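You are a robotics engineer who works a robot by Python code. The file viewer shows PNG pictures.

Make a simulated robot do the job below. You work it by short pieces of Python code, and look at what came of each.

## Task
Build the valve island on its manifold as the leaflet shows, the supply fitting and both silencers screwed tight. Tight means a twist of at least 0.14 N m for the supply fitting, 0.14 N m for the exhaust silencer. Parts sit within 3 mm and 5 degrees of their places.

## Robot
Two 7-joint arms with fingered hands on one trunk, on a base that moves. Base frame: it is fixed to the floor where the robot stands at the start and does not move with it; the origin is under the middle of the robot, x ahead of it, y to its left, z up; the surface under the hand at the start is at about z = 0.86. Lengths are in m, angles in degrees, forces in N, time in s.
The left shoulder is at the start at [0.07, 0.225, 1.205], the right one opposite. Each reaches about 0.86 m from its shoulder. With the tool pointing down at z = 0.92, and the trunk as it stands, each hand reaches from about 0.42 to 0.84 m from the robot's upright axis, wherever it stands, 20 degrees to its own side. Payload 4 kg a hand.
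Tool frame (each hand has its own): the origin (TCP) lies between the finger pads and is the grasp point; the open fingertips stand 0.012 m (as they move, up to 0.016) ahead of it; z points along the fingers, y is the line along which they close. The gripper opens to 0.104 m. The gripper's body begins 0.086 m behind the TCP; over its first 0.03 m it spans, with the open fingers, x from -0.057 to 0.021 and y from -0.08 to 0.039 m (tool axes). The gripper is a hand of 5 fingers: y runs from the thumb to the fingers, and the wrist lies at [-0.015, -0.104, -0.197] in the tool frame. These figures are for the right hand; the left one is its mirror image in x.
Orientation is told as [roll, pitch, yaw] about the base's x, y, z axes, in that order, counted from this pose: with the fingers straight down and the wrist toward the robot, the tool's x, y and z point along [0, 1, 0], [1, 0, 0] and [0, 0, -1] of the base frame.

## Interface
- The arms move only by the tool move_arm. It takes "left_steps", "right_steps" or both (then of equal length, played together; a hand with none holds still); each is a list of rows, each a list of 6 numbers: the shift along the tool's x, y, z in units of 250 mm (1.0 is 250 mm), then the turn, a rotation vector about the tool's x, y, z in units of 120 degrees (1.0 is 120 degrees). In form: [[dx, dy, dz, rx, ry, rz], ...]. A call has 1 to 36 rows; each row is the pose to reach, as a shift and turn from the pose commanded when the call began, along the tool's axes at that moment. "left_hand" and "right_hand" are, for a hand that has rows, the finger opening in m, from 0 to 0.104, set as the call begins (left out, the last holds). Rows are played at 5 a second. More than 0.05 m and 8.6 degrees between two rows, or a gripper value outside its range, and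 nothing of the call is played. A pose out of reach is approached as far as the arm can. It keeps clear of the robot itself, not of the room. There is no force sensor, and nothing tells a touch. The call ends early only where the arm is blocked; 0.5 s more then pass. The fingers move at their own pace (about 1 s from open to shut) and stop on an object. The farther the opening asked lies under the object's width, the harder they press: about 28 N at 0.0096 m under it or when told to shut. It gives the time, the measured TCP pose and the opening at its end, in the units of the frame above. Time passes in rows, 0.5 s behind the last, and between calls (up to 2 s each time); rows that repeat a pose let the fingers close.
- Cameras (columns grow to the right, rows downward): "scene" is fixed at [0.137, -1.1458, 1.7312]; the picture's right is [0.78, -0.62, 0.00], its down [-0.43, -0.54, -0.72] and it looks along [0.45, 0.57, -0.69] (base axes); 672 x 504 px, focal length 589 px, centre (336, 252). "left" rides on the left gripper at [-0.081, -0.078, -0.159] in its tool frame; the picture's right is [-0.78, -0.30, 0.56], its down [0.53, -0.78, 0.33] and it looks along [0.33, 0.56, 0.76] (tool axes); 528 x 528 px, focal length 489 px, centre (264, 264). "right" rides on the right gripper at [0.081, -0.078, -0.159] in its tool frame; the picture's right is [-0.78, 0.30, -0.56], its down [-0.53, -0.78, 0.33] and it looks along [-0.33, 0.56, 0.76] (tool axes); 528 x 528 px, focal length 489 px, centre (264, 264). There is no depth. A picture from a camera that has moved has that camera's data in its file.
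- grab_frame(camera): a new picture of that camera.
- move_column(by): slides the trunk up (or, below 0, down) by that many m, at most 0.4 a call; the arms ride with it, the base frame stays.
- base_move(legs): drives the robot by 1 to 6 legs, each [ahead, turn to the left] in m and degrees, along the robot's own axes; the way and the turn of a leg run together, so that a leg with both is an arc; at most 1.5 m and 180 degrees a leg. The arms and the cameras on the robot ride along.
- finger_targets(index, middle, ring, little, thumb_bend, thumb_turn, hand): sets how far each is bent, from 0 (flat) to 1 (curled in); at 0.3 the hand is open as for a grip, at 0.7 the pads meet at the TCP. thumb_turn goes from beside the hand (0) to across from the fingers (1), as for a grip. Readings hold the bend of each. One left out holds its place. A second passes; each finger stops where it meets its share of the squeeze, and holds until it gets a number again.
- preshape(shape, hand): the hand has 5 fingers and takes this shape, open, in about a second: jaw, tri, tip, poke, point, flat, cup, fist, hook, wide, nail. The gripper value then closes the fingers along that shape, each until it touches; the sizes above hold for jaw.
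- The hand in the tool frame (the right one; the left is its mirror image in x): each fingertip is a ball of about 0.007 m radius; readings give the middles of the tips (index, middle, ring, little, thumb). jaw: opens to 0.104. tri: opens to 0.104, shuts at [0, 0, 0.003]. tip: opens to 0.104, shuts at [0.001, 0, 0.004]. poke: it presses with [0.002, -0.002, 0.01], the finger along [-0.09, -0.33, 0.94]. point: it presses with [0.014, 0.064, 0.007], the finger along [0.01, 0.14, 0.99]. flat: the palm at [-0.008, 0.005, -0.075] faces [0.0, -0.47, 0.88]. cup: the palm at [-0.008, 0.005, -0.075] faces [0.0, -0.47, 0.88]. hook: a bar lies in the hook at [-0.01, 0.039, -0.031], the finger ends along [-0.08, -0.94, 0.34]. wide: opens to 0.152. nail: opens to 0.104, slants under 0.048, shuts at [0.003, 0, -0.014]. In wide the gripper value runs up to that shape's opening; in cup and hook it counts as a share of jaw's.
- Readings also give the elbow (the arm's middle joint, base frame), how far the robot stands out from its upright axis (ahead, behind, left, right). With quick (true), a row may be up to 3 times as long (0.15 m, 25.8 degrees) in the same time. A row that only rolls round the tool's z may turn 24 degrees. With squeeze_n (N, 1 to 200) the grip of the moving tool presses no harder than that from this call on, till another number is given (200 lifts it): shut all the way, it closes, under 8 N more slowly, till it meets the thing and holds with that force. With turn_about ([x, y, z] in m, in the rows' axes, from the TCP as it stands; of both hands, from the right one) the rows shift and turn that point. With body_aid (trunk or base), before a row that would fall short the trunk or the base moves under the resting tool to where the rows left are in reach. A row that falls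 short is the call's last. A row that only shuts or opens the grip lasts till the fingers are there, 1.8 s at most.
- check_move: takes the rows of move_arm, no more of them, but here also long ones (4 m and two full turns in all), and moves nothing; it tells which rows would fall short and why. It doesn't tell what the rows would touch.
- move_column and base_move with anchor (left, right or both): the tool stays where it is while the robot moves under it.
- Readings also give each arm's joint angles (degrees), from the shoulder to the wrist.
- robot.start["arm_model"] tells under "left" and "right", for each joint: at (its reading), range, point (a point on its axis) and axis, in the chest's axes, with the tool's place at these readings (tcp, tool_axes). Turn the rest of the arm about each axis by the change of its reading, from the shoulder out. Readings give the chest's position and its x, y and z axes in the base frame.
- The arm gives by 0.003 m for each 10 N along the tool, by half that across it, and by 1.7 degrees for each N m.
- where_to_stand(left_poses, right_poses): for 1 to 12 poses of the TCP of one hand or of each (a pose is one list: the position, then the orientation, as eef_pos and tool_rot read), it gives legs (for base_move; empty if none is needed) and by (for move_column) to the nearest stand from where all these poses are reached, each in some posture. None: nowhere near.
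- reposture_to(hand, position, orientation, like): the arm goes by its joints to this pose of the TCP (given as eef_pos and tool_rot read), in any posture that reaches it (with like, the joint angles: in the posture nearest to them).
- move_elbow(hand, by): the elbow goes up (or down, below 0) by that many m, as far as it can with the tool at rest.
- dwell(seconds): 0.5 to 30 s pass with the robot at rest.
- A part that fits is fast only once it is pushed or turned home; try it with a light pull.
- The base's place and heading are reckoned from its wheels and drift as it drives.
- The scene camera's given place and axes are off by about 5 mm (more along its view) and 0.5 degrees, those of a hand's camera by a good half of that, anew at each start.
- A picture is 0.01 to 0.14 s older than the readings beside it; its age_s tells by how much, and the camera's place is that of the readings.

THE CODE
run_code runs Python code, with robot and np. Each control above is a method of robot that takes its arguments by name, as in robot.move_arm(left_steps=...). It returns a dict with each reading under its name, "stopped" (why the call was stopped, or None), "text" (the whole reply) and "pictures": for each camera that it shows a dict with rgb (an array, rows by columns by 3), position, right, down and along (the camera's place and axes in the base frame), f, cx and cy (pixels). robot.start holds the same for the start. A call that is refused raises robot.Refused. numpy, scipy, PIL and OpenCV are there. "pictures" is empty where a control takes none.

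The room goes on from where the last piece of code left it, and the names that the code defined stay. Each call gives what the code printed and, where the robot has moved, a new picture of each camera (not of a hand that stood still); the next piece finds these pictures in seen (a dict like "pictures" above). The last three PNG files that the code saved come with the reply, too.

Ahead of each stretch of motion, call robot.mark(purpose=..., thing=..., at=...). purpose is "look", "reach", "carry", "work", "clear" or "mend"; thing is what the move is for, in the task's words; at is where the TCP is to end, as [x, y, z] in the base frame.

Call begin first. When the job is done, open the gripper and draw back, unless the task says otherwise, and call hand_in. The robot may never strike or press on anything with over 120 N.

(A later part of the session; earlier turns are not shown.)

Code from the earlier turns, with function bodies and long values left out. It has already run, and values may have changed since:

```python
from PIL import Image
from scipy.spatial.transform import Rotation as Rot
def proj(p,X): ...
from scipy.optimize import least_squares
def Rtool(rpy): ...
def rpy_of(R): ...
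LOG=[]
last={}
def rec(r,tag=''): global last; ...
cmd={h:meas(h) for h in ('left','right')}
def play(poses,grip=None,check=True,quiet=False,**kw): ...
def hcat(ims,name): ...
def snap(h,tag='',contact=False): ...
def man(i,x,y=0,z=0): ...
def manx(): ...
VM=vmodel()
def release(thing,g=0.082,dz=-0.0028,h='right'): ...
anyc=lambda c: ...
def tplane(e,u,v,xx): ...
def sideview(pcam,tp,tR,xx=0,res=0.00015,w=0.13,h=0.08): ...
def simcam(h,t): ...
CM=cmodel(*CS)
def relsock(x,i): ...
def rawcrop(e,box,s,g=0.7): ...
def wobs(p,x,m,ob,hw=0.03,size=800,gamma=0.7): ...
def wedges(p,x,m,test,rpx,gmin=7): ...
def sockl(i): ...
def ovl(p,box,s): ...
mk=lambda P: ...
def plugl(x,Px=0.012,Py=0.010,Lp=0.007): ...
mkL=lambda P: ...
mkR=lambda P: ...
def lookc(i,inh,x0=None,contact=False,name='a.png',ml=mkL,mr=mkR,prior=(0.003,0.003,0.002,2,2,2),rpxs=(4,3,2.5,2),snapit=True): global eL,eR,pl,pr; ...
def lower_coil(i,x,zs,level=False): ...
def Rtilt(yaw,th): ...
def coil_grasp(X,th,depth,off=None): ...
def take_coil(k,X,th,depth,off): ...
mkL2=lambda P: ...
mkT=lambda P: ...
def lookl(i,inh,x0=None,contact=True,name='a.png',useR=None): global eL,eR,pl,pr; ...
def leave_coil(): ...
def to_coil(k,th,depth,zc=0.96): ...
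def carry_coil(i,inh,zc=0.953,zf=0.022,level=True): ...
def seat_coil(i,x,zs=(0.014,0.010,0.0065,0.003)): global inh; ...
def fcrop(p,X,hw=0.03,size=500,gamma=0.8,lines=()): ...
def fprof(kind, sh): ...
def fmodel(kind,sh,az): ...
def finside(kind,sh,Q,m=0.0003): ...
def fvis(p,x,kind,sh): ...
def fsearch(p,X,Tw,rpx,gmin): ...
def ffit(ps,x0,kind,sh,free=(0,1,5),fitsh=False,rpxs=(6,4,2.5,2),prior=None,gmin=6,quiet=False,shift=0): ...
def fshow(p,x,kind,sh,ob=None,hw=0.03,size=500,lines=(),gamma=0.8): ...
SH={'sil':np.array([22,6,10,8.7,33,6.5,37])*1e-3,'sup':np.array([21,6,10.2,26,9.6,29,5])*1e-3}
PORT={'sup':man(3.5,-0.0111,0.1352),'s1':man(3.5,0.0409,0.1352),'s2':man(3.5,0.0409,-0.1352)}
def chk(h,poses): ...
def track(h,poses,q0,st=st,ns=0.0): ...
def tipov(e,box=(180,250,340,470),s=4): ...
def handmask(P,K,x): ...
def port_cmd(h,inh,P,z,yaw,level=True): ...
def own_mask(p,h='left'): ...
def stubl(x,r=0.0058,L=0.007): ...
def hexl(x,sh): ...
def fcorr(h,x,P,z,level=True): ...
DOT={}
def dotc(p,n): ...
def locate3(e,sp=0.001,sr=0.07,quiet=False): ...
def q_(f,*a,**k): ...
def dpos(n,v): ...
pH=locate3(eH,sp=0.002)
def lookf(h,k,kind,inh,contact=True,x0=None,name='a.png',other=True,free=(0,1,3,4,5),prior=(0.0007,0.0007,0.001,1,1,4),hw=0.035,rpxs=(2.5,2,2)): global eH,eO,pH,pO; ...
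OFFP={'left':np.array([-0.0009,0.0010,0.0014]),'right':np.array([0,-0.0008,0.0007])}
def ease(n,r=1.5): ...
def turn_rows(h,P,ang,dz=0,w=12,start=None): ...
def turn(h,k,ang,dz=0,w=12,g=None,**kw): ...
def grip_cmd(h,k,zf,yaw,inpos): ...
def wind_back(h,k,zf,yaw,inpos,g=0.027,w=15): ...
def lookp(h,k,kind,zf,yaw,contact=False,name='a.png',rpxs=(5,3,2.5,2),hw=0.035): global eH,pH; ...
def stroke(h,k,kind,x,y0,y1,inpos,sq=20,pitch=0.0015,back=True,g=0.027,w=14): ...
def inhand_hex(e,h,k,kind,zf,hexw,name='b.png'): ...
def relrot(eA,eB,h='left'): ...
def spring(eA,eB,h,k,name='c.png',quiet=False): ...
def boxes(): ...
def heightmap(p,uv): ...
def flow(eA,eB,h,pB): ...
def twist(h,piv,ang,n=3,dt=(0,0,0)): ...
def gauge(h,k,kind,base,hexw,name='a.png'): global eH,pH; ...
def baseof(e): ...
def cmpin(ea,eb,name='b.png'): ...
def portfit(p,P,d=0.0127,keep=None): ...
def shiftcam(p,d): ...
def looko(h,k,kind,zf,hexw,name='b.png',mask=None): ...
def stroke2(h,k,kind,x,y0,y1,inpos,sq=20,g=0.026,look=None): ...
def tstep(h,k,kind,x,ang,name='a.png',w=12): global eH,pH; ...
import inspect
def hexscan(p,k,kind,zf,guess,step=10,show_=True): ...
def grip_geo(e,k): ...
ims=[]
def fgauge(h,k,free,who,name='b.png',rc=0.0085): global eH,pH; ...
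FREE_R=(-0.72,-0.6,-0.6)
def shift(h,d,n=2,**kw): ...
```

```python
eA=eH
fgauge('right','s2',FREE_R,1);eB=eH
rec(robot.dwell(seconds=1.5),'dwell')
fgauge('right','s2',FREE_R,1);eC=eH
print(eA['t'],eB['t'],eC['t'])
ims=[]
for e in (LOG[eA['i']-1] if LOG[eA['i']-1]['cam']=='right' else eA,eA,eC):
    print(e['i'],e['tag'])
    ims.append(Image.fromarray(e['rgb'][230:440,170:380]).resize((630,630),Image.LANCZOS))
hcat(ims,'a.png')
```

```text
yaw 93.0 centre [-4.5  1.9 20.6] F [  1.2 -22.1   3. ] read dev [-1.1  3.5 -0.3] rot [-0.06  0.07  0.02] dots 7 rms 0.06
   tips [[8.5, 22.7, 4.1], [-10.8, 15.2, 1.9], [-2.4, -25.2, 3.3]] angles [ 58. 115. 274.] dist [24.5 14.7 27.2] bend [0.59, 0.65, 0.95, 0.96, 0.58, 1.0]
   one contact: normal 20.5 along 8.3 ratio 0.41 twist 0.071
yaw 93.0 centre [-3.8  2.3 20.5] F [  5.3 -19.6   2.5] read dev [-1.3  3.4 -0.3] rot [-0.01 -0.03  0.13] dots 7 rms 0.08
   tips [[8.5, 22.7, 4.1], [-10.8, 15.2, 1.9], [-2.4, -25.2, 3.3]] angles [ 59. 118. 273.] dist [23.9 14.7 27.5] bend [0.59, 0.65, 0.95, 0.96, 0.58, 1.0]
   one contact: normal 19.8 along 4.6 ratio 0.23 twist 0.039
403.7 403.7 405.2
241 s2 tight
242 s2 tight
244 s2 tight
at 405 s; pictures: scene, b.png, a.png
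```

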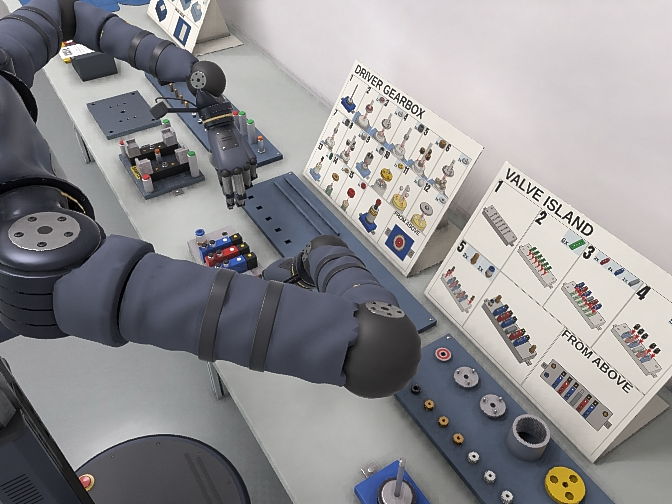

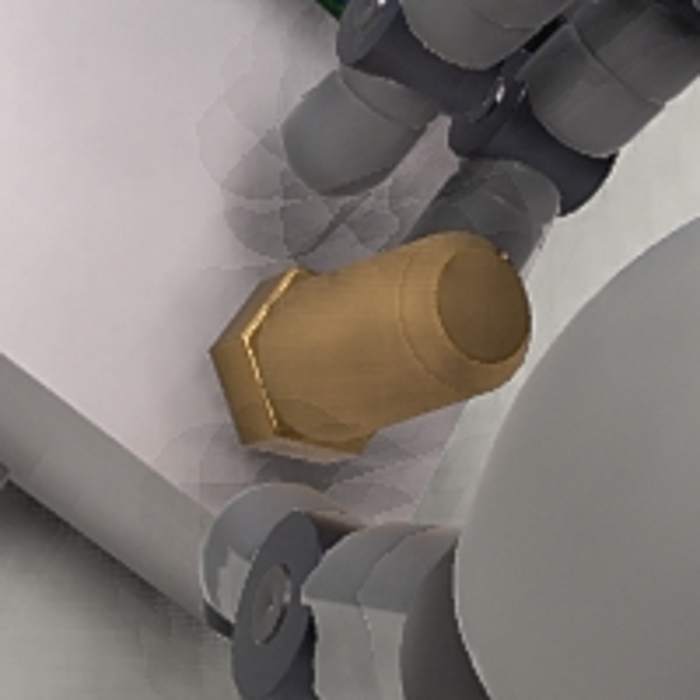

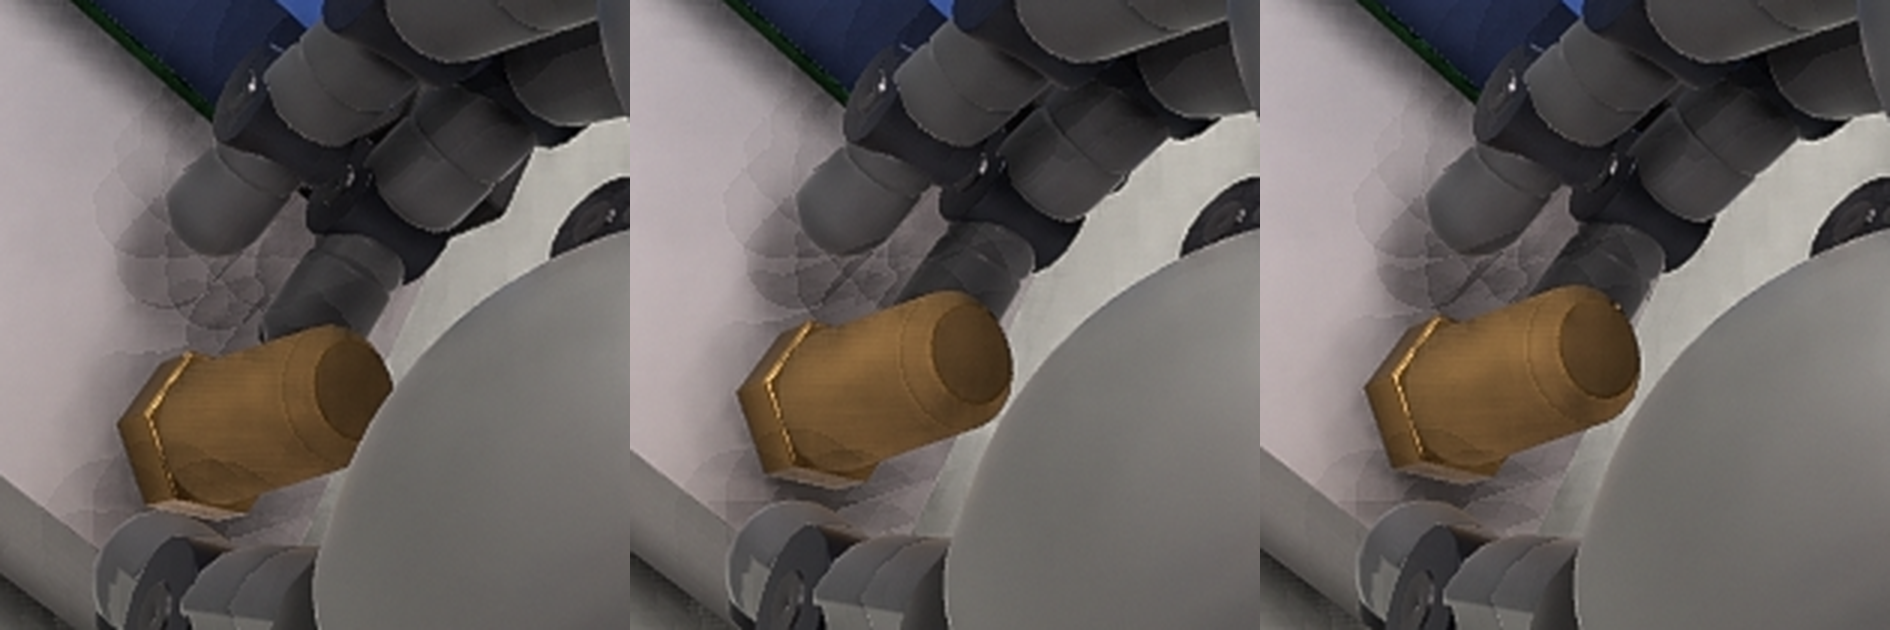

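```python
robot.mark(purpose='clear',thing='exhaust silencer (right)',at=[round(float(v),4) for v in cmd['right'][0]])
rec(robot.finger_targets(middle=0.58,hand='right'),'s2 finger off')
fgauge('right','s2',FREE_R,1);eD=eH
def spring2(eA,eB,h,k):
    pB=q_(locate3,eB,sp=0.0015,sr=0.1);ub,ua=flow(eA,eB,h,pB);X=heightmap(pB,ub);tp=pB['tp'];R=pB['tR']
    def cam(v):
        Q=Rot.from_rotvec(np.radians(v[3:])).as_matrix();q=dict(pB);q['position']=tp+v[:3]*1e-3+Q@(pB['position']-tp)
        for n in ('right','down','along'): q[n]=Q@pB[n]
        return q
    rd=np.r_[(eA['tp']-eB['tp'])*1e3,np.degrees(Rot.from_matrix(eA['tR']@eB['tR'].T).as_rotvec())]
    f=lambda v:np.r_[(proj(cam(v),X)-ua).ravel()/0.2,(v-rd)/[1.1,1.1,1.1,0.14,0.14,0.14]]
    s_=least_squares(f,rd,loss='soft_l1');s_=least_squares(f,s_.x,loss='cauchy');v=s_.x;r=s_.fun[:-6].reshape(-1,2)*0.2
    d=R.T@(v[:3]-(eA['cp']-eB['cp'])*1e3);F=-d/[0.15,0.15,0.3];c=R.T@(PORT[k]-tp-v[:3]*1e-3);rv=R.T@v[3:]
    Tg=-rv[2]/1.7-(c[0]*F[1]-c[1]*F[0]);T=eA['tips'][[0,1,4]]-c;n=T[:,:2]/np.hypot(T[:,0],T[:,1])[:,None]
    print(eA['i'],'vs',eB['i'],'inl %d/%d'%((np.linalg.norm(r,axis=1)<0.4).sum(),len(r)),'F',np.round(F,1),'rot',np.round(rv,3),'centre',np.round(c[:2]*1e3,1),'gauge twist %.3f'%Tg,'single-contact twist (i,m,t)',np.round((n[:,0]*F[1]-n[:,1]*F[0])*0.0085,3))
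    return Tg
for i in (240,241,242,244): spring2(LOG[i],eD,'right','s2')
spring2(LOG[239],LOG[237],'right','s2');spring2(LOG[228],LOG[229],'right','s2')
for i in (184,186,188,190,192,196,200,202,204,205): print(i,LOG[i]['t'],end=' ');grip_geo(LOG[i],'sup')
```

```text
yaw 93.0 centre [-3.7  4.4 19.9] F [ 6.2 -5.9  0.8] read dev [-1.3  0.5  0.7] rot [0.04 0.05 0.21] dots 7 rms 0.10
   tips [[8.5, 22.7, 4.1], [-11.5, 23.0, 4.6], [-1.8, -26.7, 3.2]] angles [ 56. 113. 274.] dist [22.  20.2 31.1] bend [0.59, 0.58, 0.95, 0.96, 0.57, 1.0]
   one contact: normal 7.9 along -3.5 ratio -0.44 twist -0.029
240 vs 245 inl 75/120 F [-10.3 -20.5   0.2] rot [-0.075  0.076 -0.156] centre [-8.3 -3.2] gauge twist -0.045 single-contact twist (i,m,t) [-0.021  0.105 -0.044]
241 vs 245 inl 31/93 F [-5.6 -7.7  2. ] rot [-0.09   0.027 -0.049] centre [-7.6 -1.3] gauge twist -0.022 single-contact twist (i,m,t) [ 0.003  0.056 -0.06 ]
242 vs 245 inl 67/121 F [ -5.3 -15.8   2.6] rot [-0.08   0.012 -0.167] centre [-4.5  2. ] gauge twist 0.016 single-contact twist (i,m,t) [-0.033  0.098 -0.055]
244 vs 245 inl 68/124 F [ -0.7 -13.3   2. ] rot [-0.052 -0.02  -0.093] centre [-3.8  2.4] gauge twist 0.002 single-contact twist (i,m,t) [-0.054  0.059 -0.012]
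239 vs 237 inl 96/129 F [ 8.2 18.8 -1.8] rot [ 0.063 -0.21  -0.245] centre [-3.6  3.7] gauge twist 0.242 single-contact twist (i,m,t) [ 0.046 -0.145  0.163]
228 vs 229 inl 80/125 F [25.3 21.6  0.6] rot [-0.162  0.063  0.475] centre [3.8 4.6] gauge twist -0.246 single-contact twist (i,m,t) [-0.11  -0.098  0.236]
184 272.8   centre [-0.1  1.5 25.7] angles [116.  63. 269.] dist [20.8 20.7 23.6] true-cmd tool [ 0.35 -1.56 -1.53] rot [-0.11 -0.08  0.01]
186 281.8   centre [ 0.4  1.3 25.2] angles [118.  68. 270.] dist [20.5 21.1 23.1] true-cmd tool [-0.17 -1.39 -1.86] rot [-0.16 -0.04 -0.08]
188 290.4   centre [ 0.9  1.6 24.1] angles [117.  67. 267.] dist [20.9 21.7 23. ] true-cmd tool [-0.56 -1.62 -1.77] rot [-0.12  0.1   0.01]
190 299.2   centre [ 0.9  0.4 23. ] angles [115.  66. 268.] dist [21.5 21.2 22.3] true-cmd tool [-0.7  -0.59 -1.63] rot [-0.33 -0.13  0.08]
192 308.6   centre [ 1.3  0.8 21.5] angles [114.  68. 267.] dist [22.5 20.7 23.1] true-cmd tool [-1.03 -0.97 -1.11] rot [-0.33 -0.12 -0.05]
196 317.2   centre [-5.6  0.  21.2] angles [ 98.  56. 283.] dist [22.8 26.7 23.9] true-cmd tool [ 0.74 -0.57 -1.34] rot [-0.15 -0.03  0.11]
200 321.7   centre [-8.5  2.  20.2] angles [ 87.  54. 286.] dist [21.6 30.6 28. ] true-cmd tool [-1.91 -2.45 -0.27] rot [-0.3  -0.07  0.15]
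202 321.7   centre [-8.5  2.  20.2] angles [ 87.  54. 286.] dist [21.6 30.6 28. ] true-cmd tool [-1.91 -2.45 -0.28] rot [-0.3  -0.07  0.14]
204 322.7   centre [-8.9  2.6 20.2] angles [ 86.  55. 287.] dist [21.1 30.8 28.9] true-cmd tool [-1.52 -2.95 -0.25] rot [-0.23  0.    0.17]
205 324.2   centre [-9.3  0.2 21.1] angles [ 86.  46. 292.] dist [21.1 26.7 24.4] true-cmd tool [-1.22 -0.65 -1.19] rot [-0.27 -0.1   0.13]
at 406 s; pictures: scene, b.png
```

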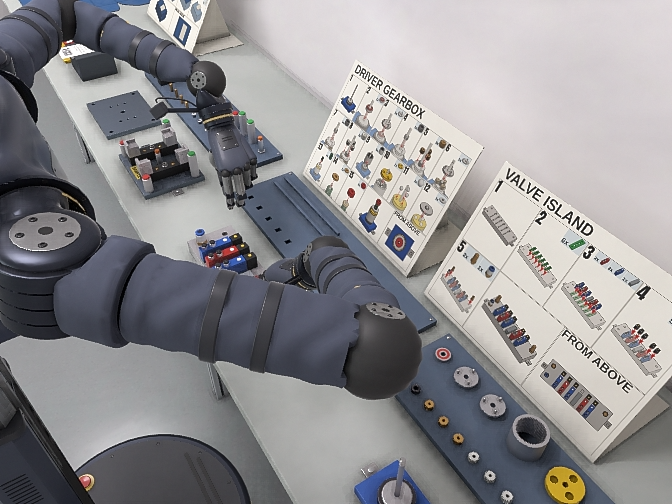

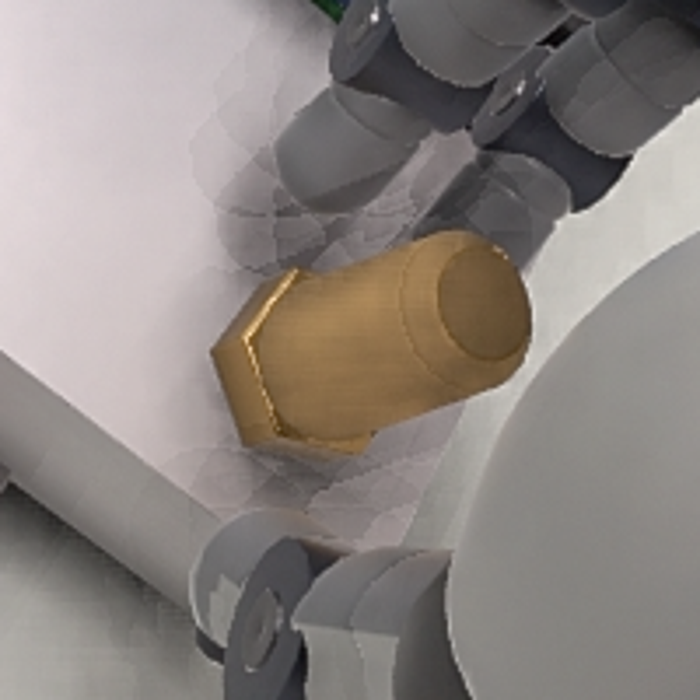

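```python
fgauge('right','s2',FREE_R,1)
rec(robot.dwell(seconds=2.0),'dwell')
fgauge('right','s2',FREE_R,1);eE=eH
for i in (240,241,242,244,eD['i']): spring2(LOG[i],eE,'right','s2')
print(last['chest position'],last['chest axes'],last['robot x, y, heading'])
```

```text
yaw 93.0 centre [-3.7  4.4 19.9] F [ 6.2 -5.9  0.8] read dev [-1.3  0.5  0.7] rot [0.04 0.05 0.21] dots 7 rms 0.10
   tips [[8.5, 22.7, 4.1], [-11.5, 23.0, 4.6], [-1.8, -26.7, 3.2]] angles [ 56. 113. 274.] dist [22.  20.2 31.1] bend [0.59, 0.58, 0.95, 0.96, 0.57, 1.0]
   one contact: normal 7.8 along -3.5 ratio -0.44 twist -0.029
yaw 93.0 centre [-3.9  4.4 20.1] F [ 4.8 -5.8  1.3] read dev [-1.2  0.5  0.6] rot [ 0.06 -0.01  0.2 ] dots 7 rms 0.09
   tips [[8.5, 22.7, 4.1], [-11.2, 24.4, 3.5], [-1.8, -26.7, 3.2]] angles [ 56. 110. 274.] dist [22.1 21.3 31.1] bend [0.59, 0.57, 0.95, 0.96, 0.57, 1.0]
   one contact: normal 7.1 along -2.6 ratio -0.36 twist -0.022
240 vs 247 inl 71/122 F [ -9.2 -20.3   0. ] rot [-0.114  0.121 -0.175] centre [-8.3 -3.2] gauge twist -0.036 single-contact twist (i,m,t) [-0.028  0.095 -0.05 ]
241 vs 247 inl 49/112 F [-4.1 -7.1  1.8] rot [-0.085  0.023 -0.065] centre [-7.6 -1.2] gauge twist -0.011 single-contact twist (i,m,t) [-0.005  0.043 -0.047]
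242 vs 247 inl 103/130 F [ -4.  -16.4   2.1] rot [-0.082 -0.003 -0.151] centre [-4.5  1.9] gauge twist 0.007 single-contact twist (i,m,t) [-0.045  0.09  -0.045]
244 vs 247 inl 110/134 F [  0.6 -14.3   1.2] rot [-0.073 -0.019 -0.072] centre [-3.8  2.2] gauge twist -0.011 single-contact twist (i,m,t) [-0.067  0.053 -0.001]
245 vs 247 inl 106/136 F [ 1.   0.6 -0. ] rot [-0.007  0.021  0.006] centre [-3.8  4.4] gauge twist 0.003 single-contact twist (i,m,t) [-0.004 -0.01   0.009]
[0.1332, -0.4243, 1.3072] [[0.9951, -0.0992, -0.0002], [0.0992, 0.9951, 0.0], [0.0002, 0.0, 1.0]] [0.1283, -0.4212, -5.5]
at 408 s; pictures: scene, b.png
```

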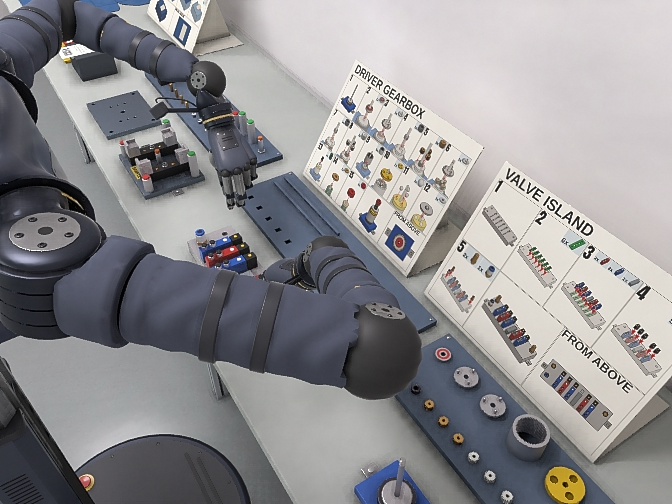

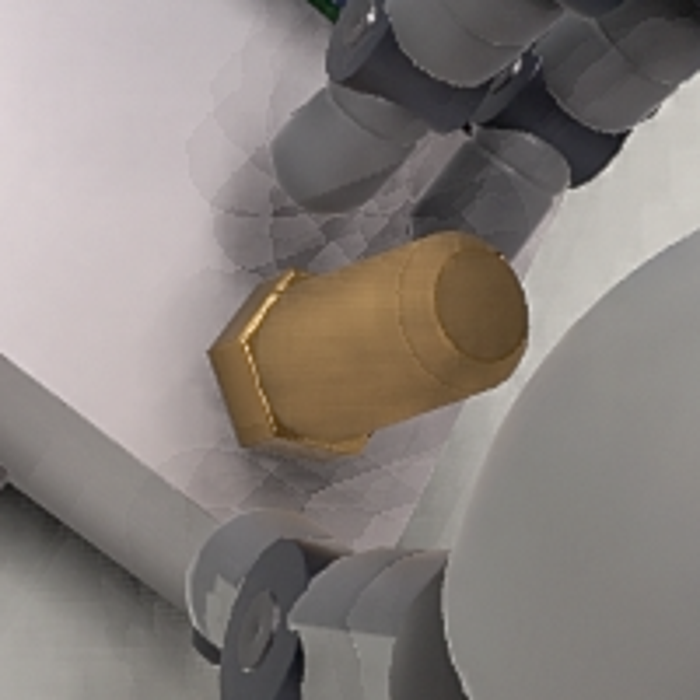

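```python
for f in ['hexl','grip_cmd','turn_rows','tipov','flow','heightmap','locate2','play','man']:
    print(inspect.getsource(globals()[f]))
print(OFFP,PORT,manx())
for i in (1,6): print(i,man(i,0,0,0),man(i,0.01,0,0)-man(i,0,0,0))
print(DOT)
print(type(VM),type(CM))
```

```text
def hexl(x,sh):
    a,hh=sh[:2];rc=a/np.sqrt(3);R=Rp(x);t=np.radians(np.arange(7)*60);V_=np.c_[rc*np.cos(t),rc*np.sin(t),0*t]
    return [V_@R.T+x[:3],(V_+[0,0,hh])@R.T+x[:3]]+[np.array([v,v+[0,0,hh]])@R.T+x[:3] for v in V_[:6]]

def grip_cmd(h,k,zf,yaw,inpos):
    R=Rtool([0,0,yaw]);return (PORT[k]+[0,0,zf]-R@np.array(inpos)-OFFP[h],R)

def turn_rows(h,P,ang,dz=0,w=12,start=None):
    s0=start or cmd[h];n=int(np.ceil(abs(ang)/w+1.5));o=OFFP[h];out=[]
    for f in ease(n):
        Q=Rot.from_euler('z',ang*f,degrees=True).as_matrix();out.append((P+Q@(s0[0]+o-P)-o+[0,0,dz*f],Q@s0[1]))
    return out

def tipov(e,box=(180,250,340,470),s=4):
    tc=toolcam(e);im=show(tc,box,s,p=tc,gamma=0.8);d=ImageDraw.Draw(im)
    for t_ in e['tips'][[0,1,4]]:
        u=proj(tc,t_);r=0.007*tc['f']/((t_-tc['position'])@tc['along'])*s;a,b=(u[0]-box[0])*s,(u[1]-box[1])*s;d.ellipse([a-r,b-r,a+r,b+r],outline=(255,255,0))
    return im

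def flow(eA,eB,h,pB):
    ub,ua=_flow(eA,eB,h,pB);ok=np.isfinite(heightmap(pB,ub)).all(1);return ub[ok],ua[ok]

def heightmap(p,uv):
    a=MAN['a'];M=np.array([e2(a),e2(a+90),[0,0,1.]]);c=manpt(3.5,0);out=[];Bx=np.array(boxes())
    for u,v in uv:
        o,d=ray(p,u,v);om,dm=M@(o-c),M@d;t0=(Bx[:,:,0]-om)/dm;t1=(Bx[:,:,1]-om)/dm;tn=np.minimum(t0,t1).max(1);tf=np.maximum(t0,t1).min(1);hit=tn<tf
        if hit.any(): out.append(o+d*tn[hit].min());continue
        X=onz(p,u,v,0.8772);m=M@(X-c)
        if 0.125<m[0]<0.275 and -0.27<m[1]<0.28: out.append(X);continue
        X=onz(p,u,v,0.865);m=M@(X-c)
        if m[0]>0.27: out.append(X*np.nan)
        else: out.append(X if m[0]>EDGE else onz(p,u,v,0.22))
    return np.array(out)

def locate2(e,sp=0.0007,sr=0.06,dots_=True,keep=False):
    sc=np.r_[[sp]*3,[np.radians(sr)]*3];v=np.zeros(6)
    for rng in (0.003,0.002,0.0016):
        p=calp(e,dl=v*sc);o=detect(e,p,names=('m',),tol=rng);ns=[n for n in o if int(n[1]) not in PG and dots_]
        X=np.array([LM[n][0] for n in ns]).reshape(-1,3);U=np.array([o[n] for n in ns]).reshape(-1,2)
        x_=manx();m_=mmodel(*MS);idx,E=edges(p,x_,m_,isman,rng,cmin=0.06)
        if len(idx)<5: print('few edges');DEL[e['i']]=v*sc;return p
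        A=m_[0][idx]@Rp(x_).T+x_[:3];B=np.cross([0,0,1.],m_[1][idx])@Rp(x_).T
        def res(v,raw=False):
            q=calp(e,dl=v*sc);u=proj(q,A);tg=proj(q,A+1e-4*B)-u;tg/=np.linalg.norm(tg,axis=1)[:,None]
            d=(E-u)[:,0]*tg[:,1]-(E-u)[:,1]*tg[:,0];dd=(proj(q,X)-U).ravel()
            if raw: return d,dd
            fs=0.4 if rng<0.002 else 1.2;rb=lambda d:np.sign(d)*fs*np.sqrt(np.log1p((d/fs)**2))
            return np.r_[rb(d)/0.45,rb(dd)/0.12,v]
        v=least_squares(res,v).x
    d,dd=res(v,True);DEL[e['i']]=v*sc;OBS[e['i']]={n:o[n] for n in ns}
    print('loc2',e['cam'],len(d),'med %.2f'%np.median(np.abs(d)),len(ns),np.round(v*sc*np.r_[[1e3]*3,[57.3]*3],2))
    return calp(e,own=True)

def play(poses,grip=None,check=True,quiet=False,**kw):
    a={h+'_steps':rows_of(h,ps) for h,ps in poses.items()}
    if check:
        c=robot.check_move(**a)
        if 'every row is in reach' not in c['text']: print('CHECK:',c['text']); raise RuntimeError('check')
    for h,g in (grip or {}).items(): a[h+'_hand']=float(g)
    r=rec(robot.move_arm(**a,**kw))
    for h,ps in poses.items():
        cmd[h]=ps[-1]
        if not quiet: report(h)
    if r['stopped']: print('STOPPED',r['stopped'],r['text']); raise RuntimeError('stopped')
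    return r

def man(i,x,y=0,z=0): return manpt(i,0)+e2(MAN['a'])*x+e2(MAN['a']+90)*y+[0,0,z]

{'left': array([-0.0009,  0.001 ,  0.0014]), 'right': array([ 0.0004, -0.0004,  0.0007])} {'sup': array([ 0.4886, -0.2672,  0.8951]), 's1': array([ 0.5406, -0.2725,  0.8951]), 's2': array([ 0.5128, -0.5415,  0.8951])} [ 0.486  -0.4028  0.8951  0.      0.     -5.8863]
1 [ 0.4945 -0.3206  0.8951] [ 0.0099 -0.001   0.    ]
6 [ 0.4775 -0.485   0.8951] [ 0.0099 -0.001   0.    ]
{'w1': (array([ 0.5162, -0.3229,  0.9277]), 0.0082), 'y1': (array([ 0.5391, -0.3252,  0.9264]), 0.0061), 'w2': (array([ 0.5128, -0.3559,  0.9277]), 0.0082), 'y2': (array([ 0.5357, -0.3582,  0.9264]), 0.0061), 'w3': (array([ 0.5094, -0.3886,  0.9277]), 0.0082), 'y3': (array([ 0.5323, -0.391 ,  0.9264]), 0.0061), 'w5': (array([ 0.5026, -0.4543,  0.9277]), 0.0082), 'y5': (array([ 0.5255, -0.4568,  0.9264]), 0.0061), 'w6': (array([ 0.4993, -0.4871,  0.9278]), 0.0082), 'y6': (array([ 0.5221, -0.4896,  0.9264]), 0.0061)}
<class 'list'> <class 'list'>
at 408 s; pictures: none, as the robot has not moved
```

```python
R=Rtool([0,0,119.3]);t=(PORT['s2']-R@np.array([-0.007,0.0018,0.0111])-np.array([0.0009,-0.0002,0.0007]),R)
robot.mark(purpose='reach',thing='exhaust silencer (right)',at=[round(float(v),4) for v in t[0]])
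s0=cmd['right'];rv=Rot.from_matrix(s0[1].T@R).as_rotvec();rows=[]
for f,g in zip((0.2,0.55,0.85,1,1),(0.03,0.2,0.55,0.88,1)):
    P=s0[0]+(t[0]-s0[0])*[f,f,g];rows.append((P,s0[1]@Rot.from_rotvec(rv*f).as_matrix()))
play({'right':rows})
eF=snap('right','s2 free');grip_geo(eF,'s2');p=q_(locate3,eF,sp=0.002,sr=0.1);p['fmask']=own_mask(p,'right')
sc,y,ob=hexscan(p,'s2','sil',0.0003,-1061,show_=False);print(sc,y[5],np.round((y[:2]-PORT['s2'][:2])*1e3,2),len(locate3.o),eF['tips'])
hcat([fshow(p,y,'sil',SH['sil'],ob,hw=0.035,size=800,lines=hexl(y,SH['sil'])[:2]),tipov(eF,box=(170,230,370,450),s=4)],'a.png')
eL=snap('left','s2 obs');Image.fromarray(eL['rgb'][0:220,130:380]).resize((1000,880),Image.LANCZOS).save('b.png')
```

```text
right t 409.8 pos [ 0.5069 -0.5469  0.9064] [-0.1, 0.0, 119.2] dev mm [ 0.2 -0.6  0.9] deg [ 0.05 -0.09 -0.1 ] gap 0.0335 q [  77.   38. -108.  100.  114.  -52.  -79.]
  centre [-7.   2.  11.1] angles [ 49. 102. 280.] dist [25.1 23.8 29.1] true-cmd tool [-0.64 -0.83 -0.65] rot [0.26 0.05 0.11]
20.418789354041373 -1060.8019802493577 [0.06 0.11] 2 [[ 0.0094  0.0209  0.0044]
 [-0.0119  0.0253  0.0042]
 [-0.0253 -0.0071 -0.0549]
 [-0.0361 -0.0074 -0.0624]
 [-0.0018 -0.0267  0.0032]]
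at 410 s; pictures: scene, right, a.png, b.png
```

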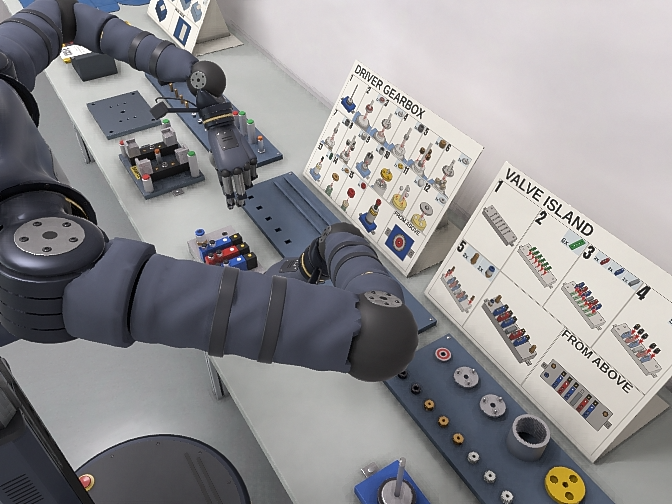

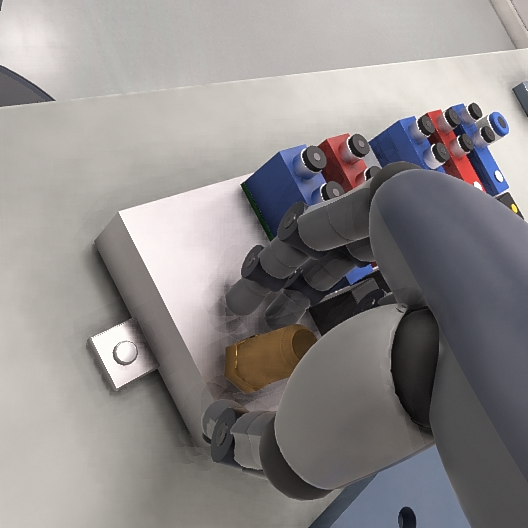

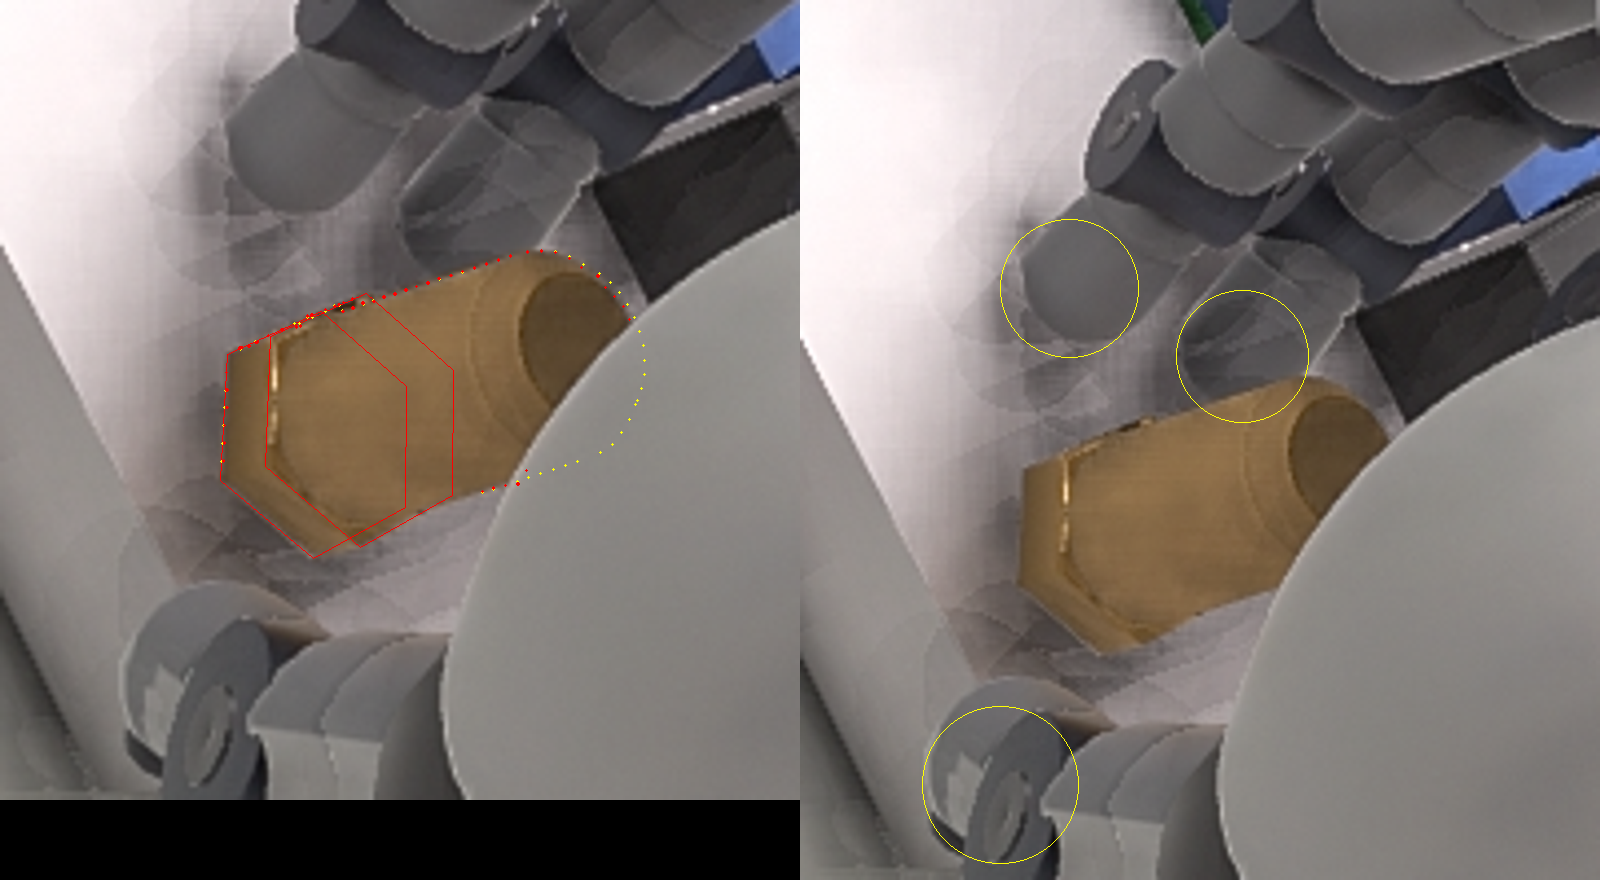

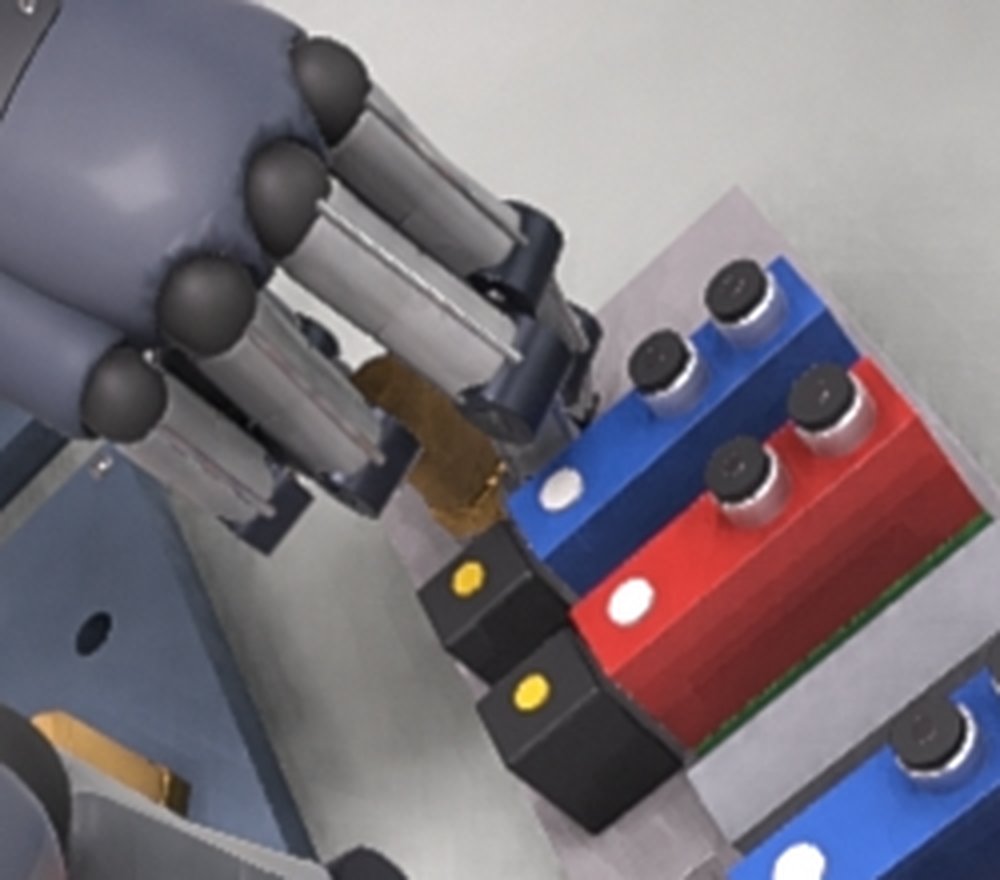

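```python
def hexstate(h,k,e,hexw):
    p=q_(locate3,e,sp=0.003,sr=0.15);R=p['tR'];c=R.T@(PORT[k]-p['tp']);T=e['tips'][[0,1,4]]-c
    for nm,t_ in zip('imt',T):
        w_=R@t_;an=np.degrees(np.arctan2(w_[1],w_[0]));d=np.hypot(w_[0],w_[1])*1e3;ph=(an-hexw)%60-30
        print('  ',nm,'tool angle %.0f'%(np.degrees(np.arctan2(t_[1],t_[0]))%360),'off flat %.1f'%(d*np.cos(np.radians(ph))),'along flat (clockwise +) %.1f'%(-d*np.sin(np.radians(ph))),'height %.1f'%(w_[2]*1e3))
    return p
robot.mark(purpose='work',thing='exhaust silencer (right)',at=[round(float(v),4) for v in cmd['right'][0]])
rec(robot.finger_targets(middle=0.78,thumb_bend=0.76,hand='right'),'s2 pinch')
eP0=snap('right','s2 tight',True);print(np.round(eP0['tips'][[0,1,4]]*1e3,1).tolist(),last['right_bend'])
p=hexstate('right','s2',eP0,19.3);spring2(eP0,eF,'right','s2')
y=np.r_[PORT['s2']+[0,0,0.0003],0,0,19.3]
hcat([fshow(p,y,'sil',SH['sil'],None,hw=0.035,size=800,lines=hexl(y,SH['sil'])[:2]),tipov(eP0,box=(170,230,370,430),s=4)],'a.png')
```

```text
[[9.4, 20.9, 4.4], [-11.7, 17.1, 1.9], [6.2, -0.9, 1.4]] [0.59, 0.64, 0.95, 0.96, 0.72, 1.0]
   i tool angle 47 off flat 24.2 along flat (clockwise +) 2.8 height 7.9
   m tool angle 107 off flat 14.5 along flat (clockwise +) 1.9 height 10.4
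   t tool angle 343 off flat 14.1 along flat (clockwise +) 0.8 height 10.9
250 vs 248 inl 68/87 F [-1.5  7.1  3. ] rot [ 0.012 -0.029  0.023] centre [-7.3  3.2] gauge twist 0.034 single-contact twist (i,m,t) [ 0.051 -0.006  0.054]
at 411 s; pictures: scene, right, a.png
```

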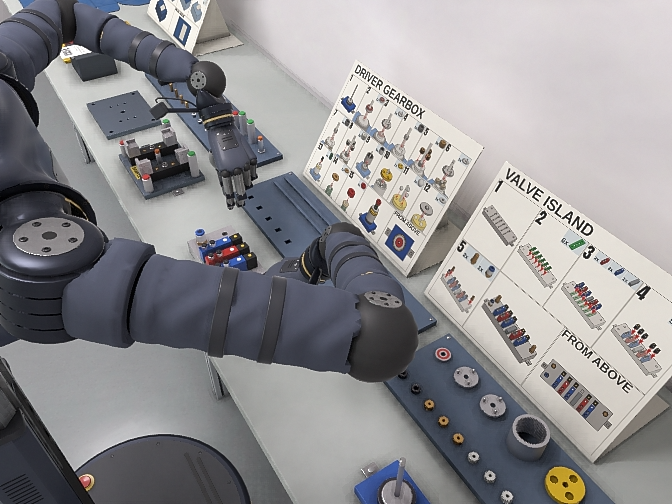

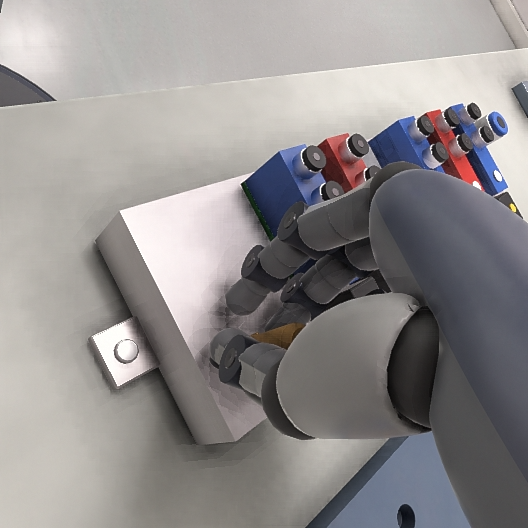

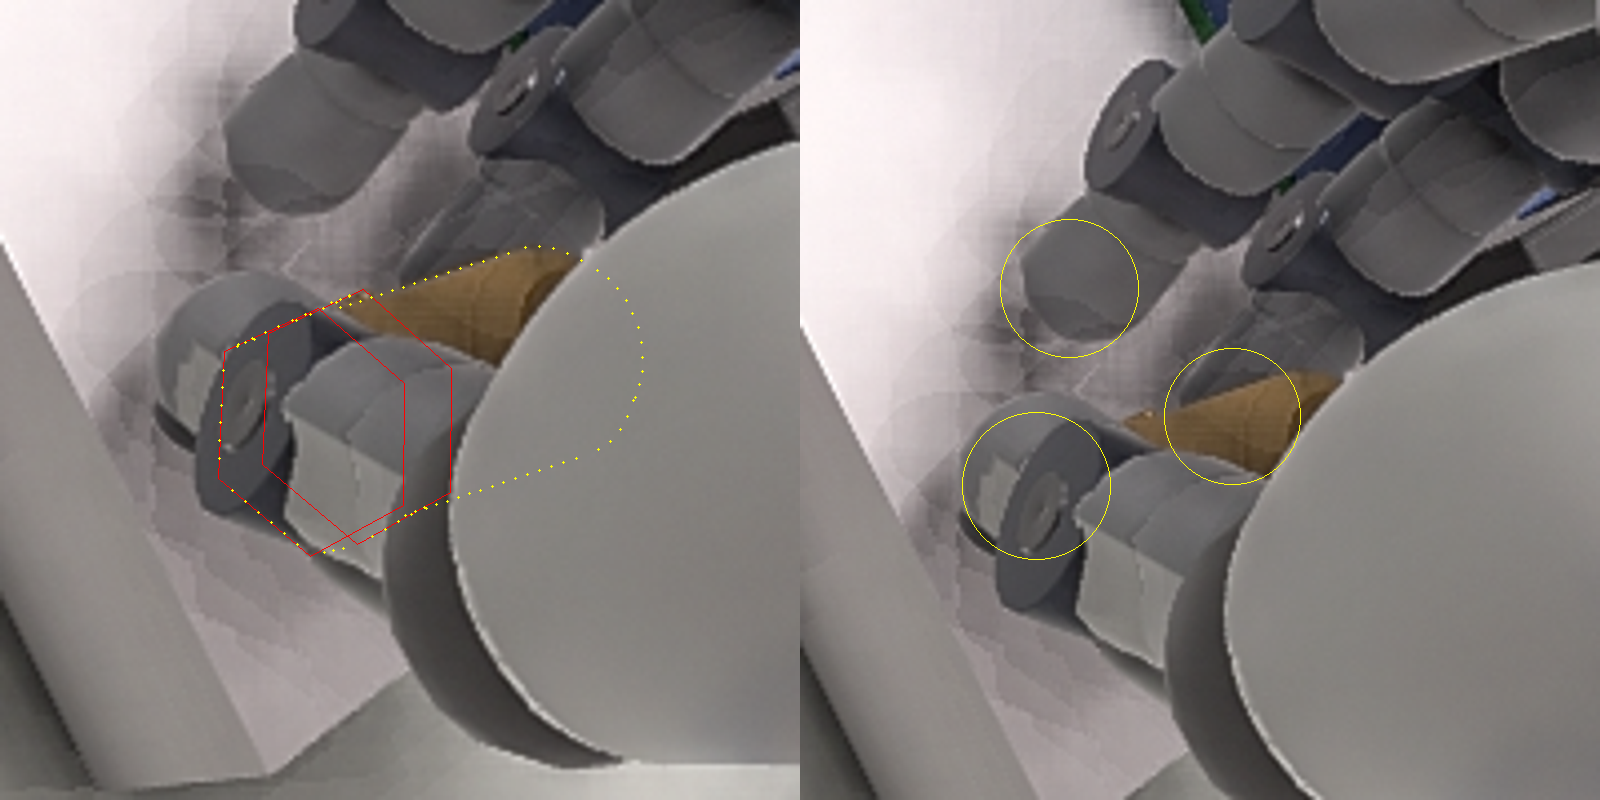

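```python
def shifts(h,ds,**kw):
    s0=cmd[h];return play({h:[(s0[0]+s0[1]@(np.array(d)*1e-3),s0[1]) for d in ds]},check=False,quiet=True,**kw)
def push_gauge(h,k,eFree,who,hexw,name='a.png',a=0.0053):
    e=snap(h,k+' tight',True);print(np.round(e['tips'][[0,1,4]]*1e3,1).tolist(),last[h+'_bend'])
    p=hexstate(h,k,e,hexw);pf=q_(locate3,eFree,sp=0.002,sr=0.1);R=p['tR']
    d=R.T@((p['tp']-e['cp'])-(pf['tp']-eFree['cp']))*1e3;F=-d/[0.15,0.15,0.3];c=R.T@(PORT[k]-p['tp']);T=(e['tips'][who]-c)[:2]
    n=T/np.linalg.norm(T);Fn=-F[:2]@n;Ft=n[0]*F[1]-n[1]*F[0]
    print('   centre',np.round(c*1e3,1),'F',np.round(F,1),'radial %.1f round %.1f ratio %.2f'%(Fn,Ft,Ft/Fn),'dist %.1f'%(np.linalg.norm(T)*1e3),'twist %.3f'%(Ft*(np.linalg.norm(T)-a)))
    y=np.r_[PORT[k]+[0,0,0.0003],0,0,hexw];kind='sup' if k=='sup' else 'sil'
    hcat([fshow(p,y,kind,SH[kind],None,hw=0.035,size=800,lines=hexl(y,SH[kind])[:2]),tipov(e,box=(170,230,370,430) if h=='right' else (158,230,358,430),s=4)],name);return e
robot.mark(purpose='mend',thing='exhaust silencer (right)',at=[round(float(v),4) for v in cmd['right'][0]])
rec(robot.finger_targets(middle=0.665,thumb_bend=0.57,hand='right'),'s2 thumb back')
e1=push_gauge('right','s2',eF,1,19.3,'b.png')
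```

```text
[[9.4, 20.9, 4.4], [-13.0, 13.2, 2.9], [4.2, -23.5, 2.8]] [0.59, 0.66, 0.95, 0.96, 0.59, 0.99]
   i tool angle 53 off flat 27.1 along flat (clockwise +) 5.9 height 9.1
   m tool angle 111 off flat 15.0 along flat (clockwise +) 2.9 height 10.6
   t tool angle 297 off flat 24.2 along flat (clockwise +) 7.5 height 10.3
   centre [-7.4 -1.1 13.3] F [ -2.3 -20.8   6.9] radial 18.6 round 9.7 ratio 0.52 dist 15.4 twist 0.098
at 412 s; pictures: scene, right, b.png
```

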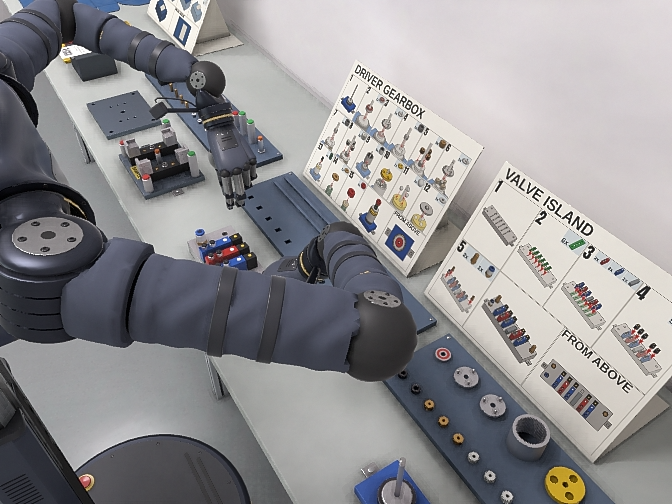

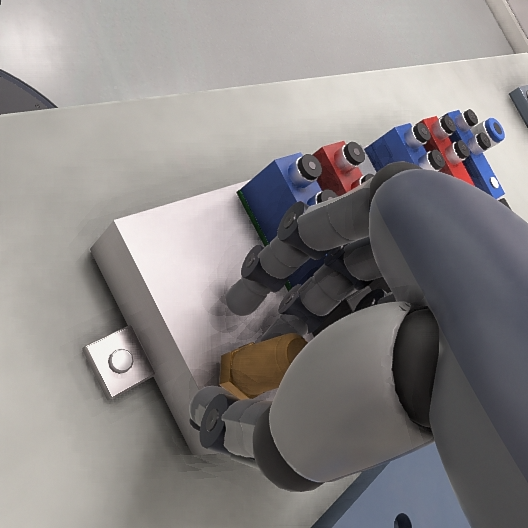

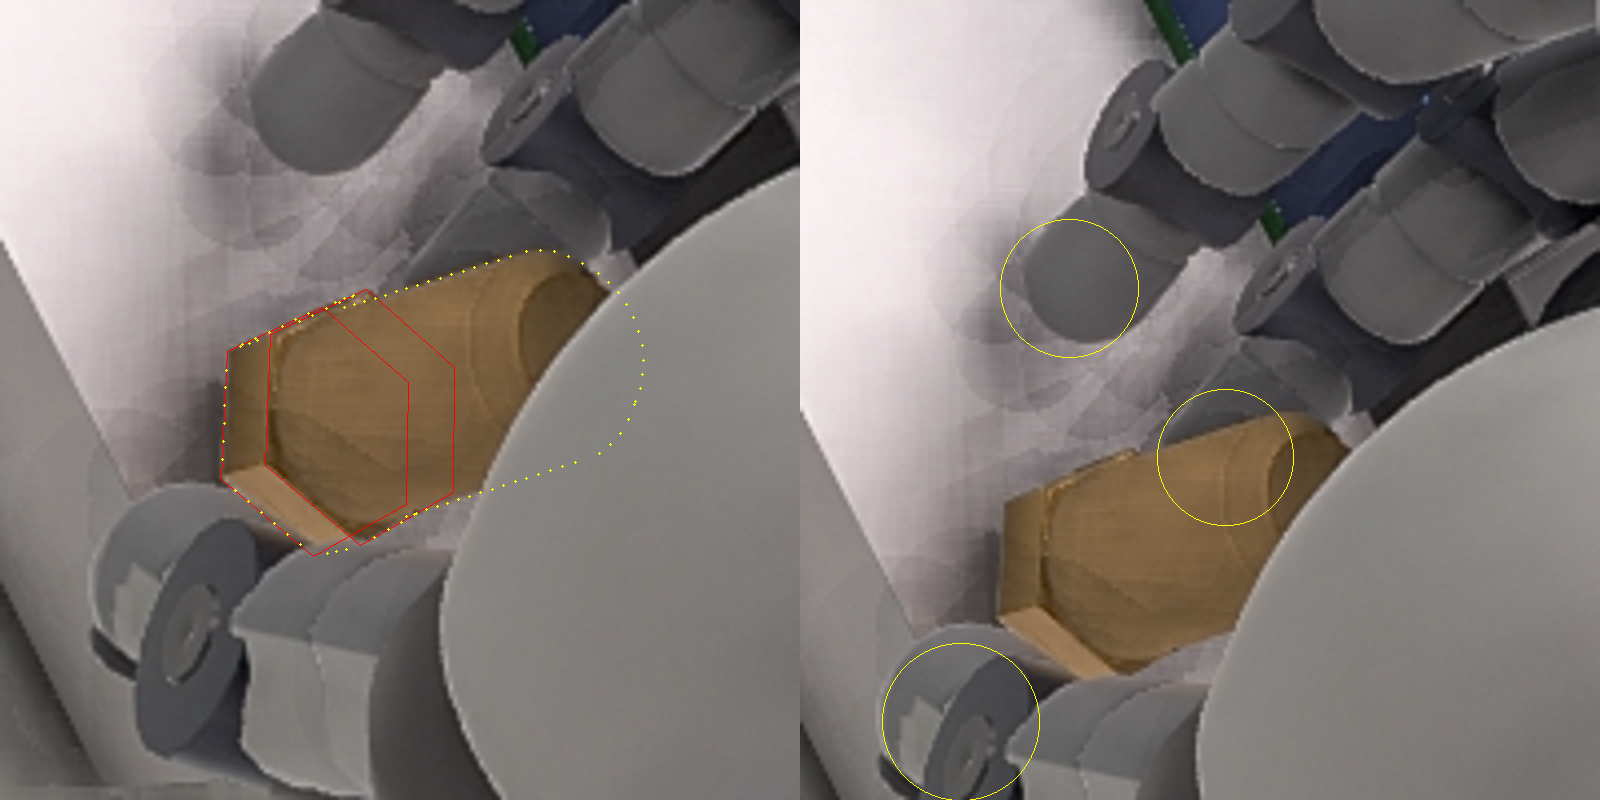

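```python
robot.mark(purpose='work',thing='exhaust silencer (right)',at=[round(float(v),4) for v in cmd['right'][0]+cmd['right'][1]@np.array([-0.001,-0.003,0.0015])])
shifts('right',[(0,4,0),(0,7.5,0.8),(-0.3,7.5,1.5),(-0.6,3,1.5),(-1,-1.5,1.5),(-1,-3,1.5)])
e2_=push_gauge('right','s2',eF,1,19.3,'b.png')
```

```text
[[9.4, 20.9, 4.4], [-9.0, 17.4, 6.2], [4.2, -23.5, 2.8]] [0.59, 0.61, 0.95, 0.96, 0.6, 0.99]
   i tool angle 53 off flat 21.9 along flat (clockwise +) 5.2 height 6.3
   m tool angle 109 off flat 15.2 along flat (clockwise +) 2.4 height 4.6
   t tool angle 287 off flat 27.4 along flat (clockwise +) 3.5 height 7.7
   centre [-4.   2.8 10.7] F [ 13.8 -15.    3. ] radial 18.7 round -8.2 ratio -0.44 dist 15.4 twist -0.083
at 414 s; pictures: scene, right, b.png
```

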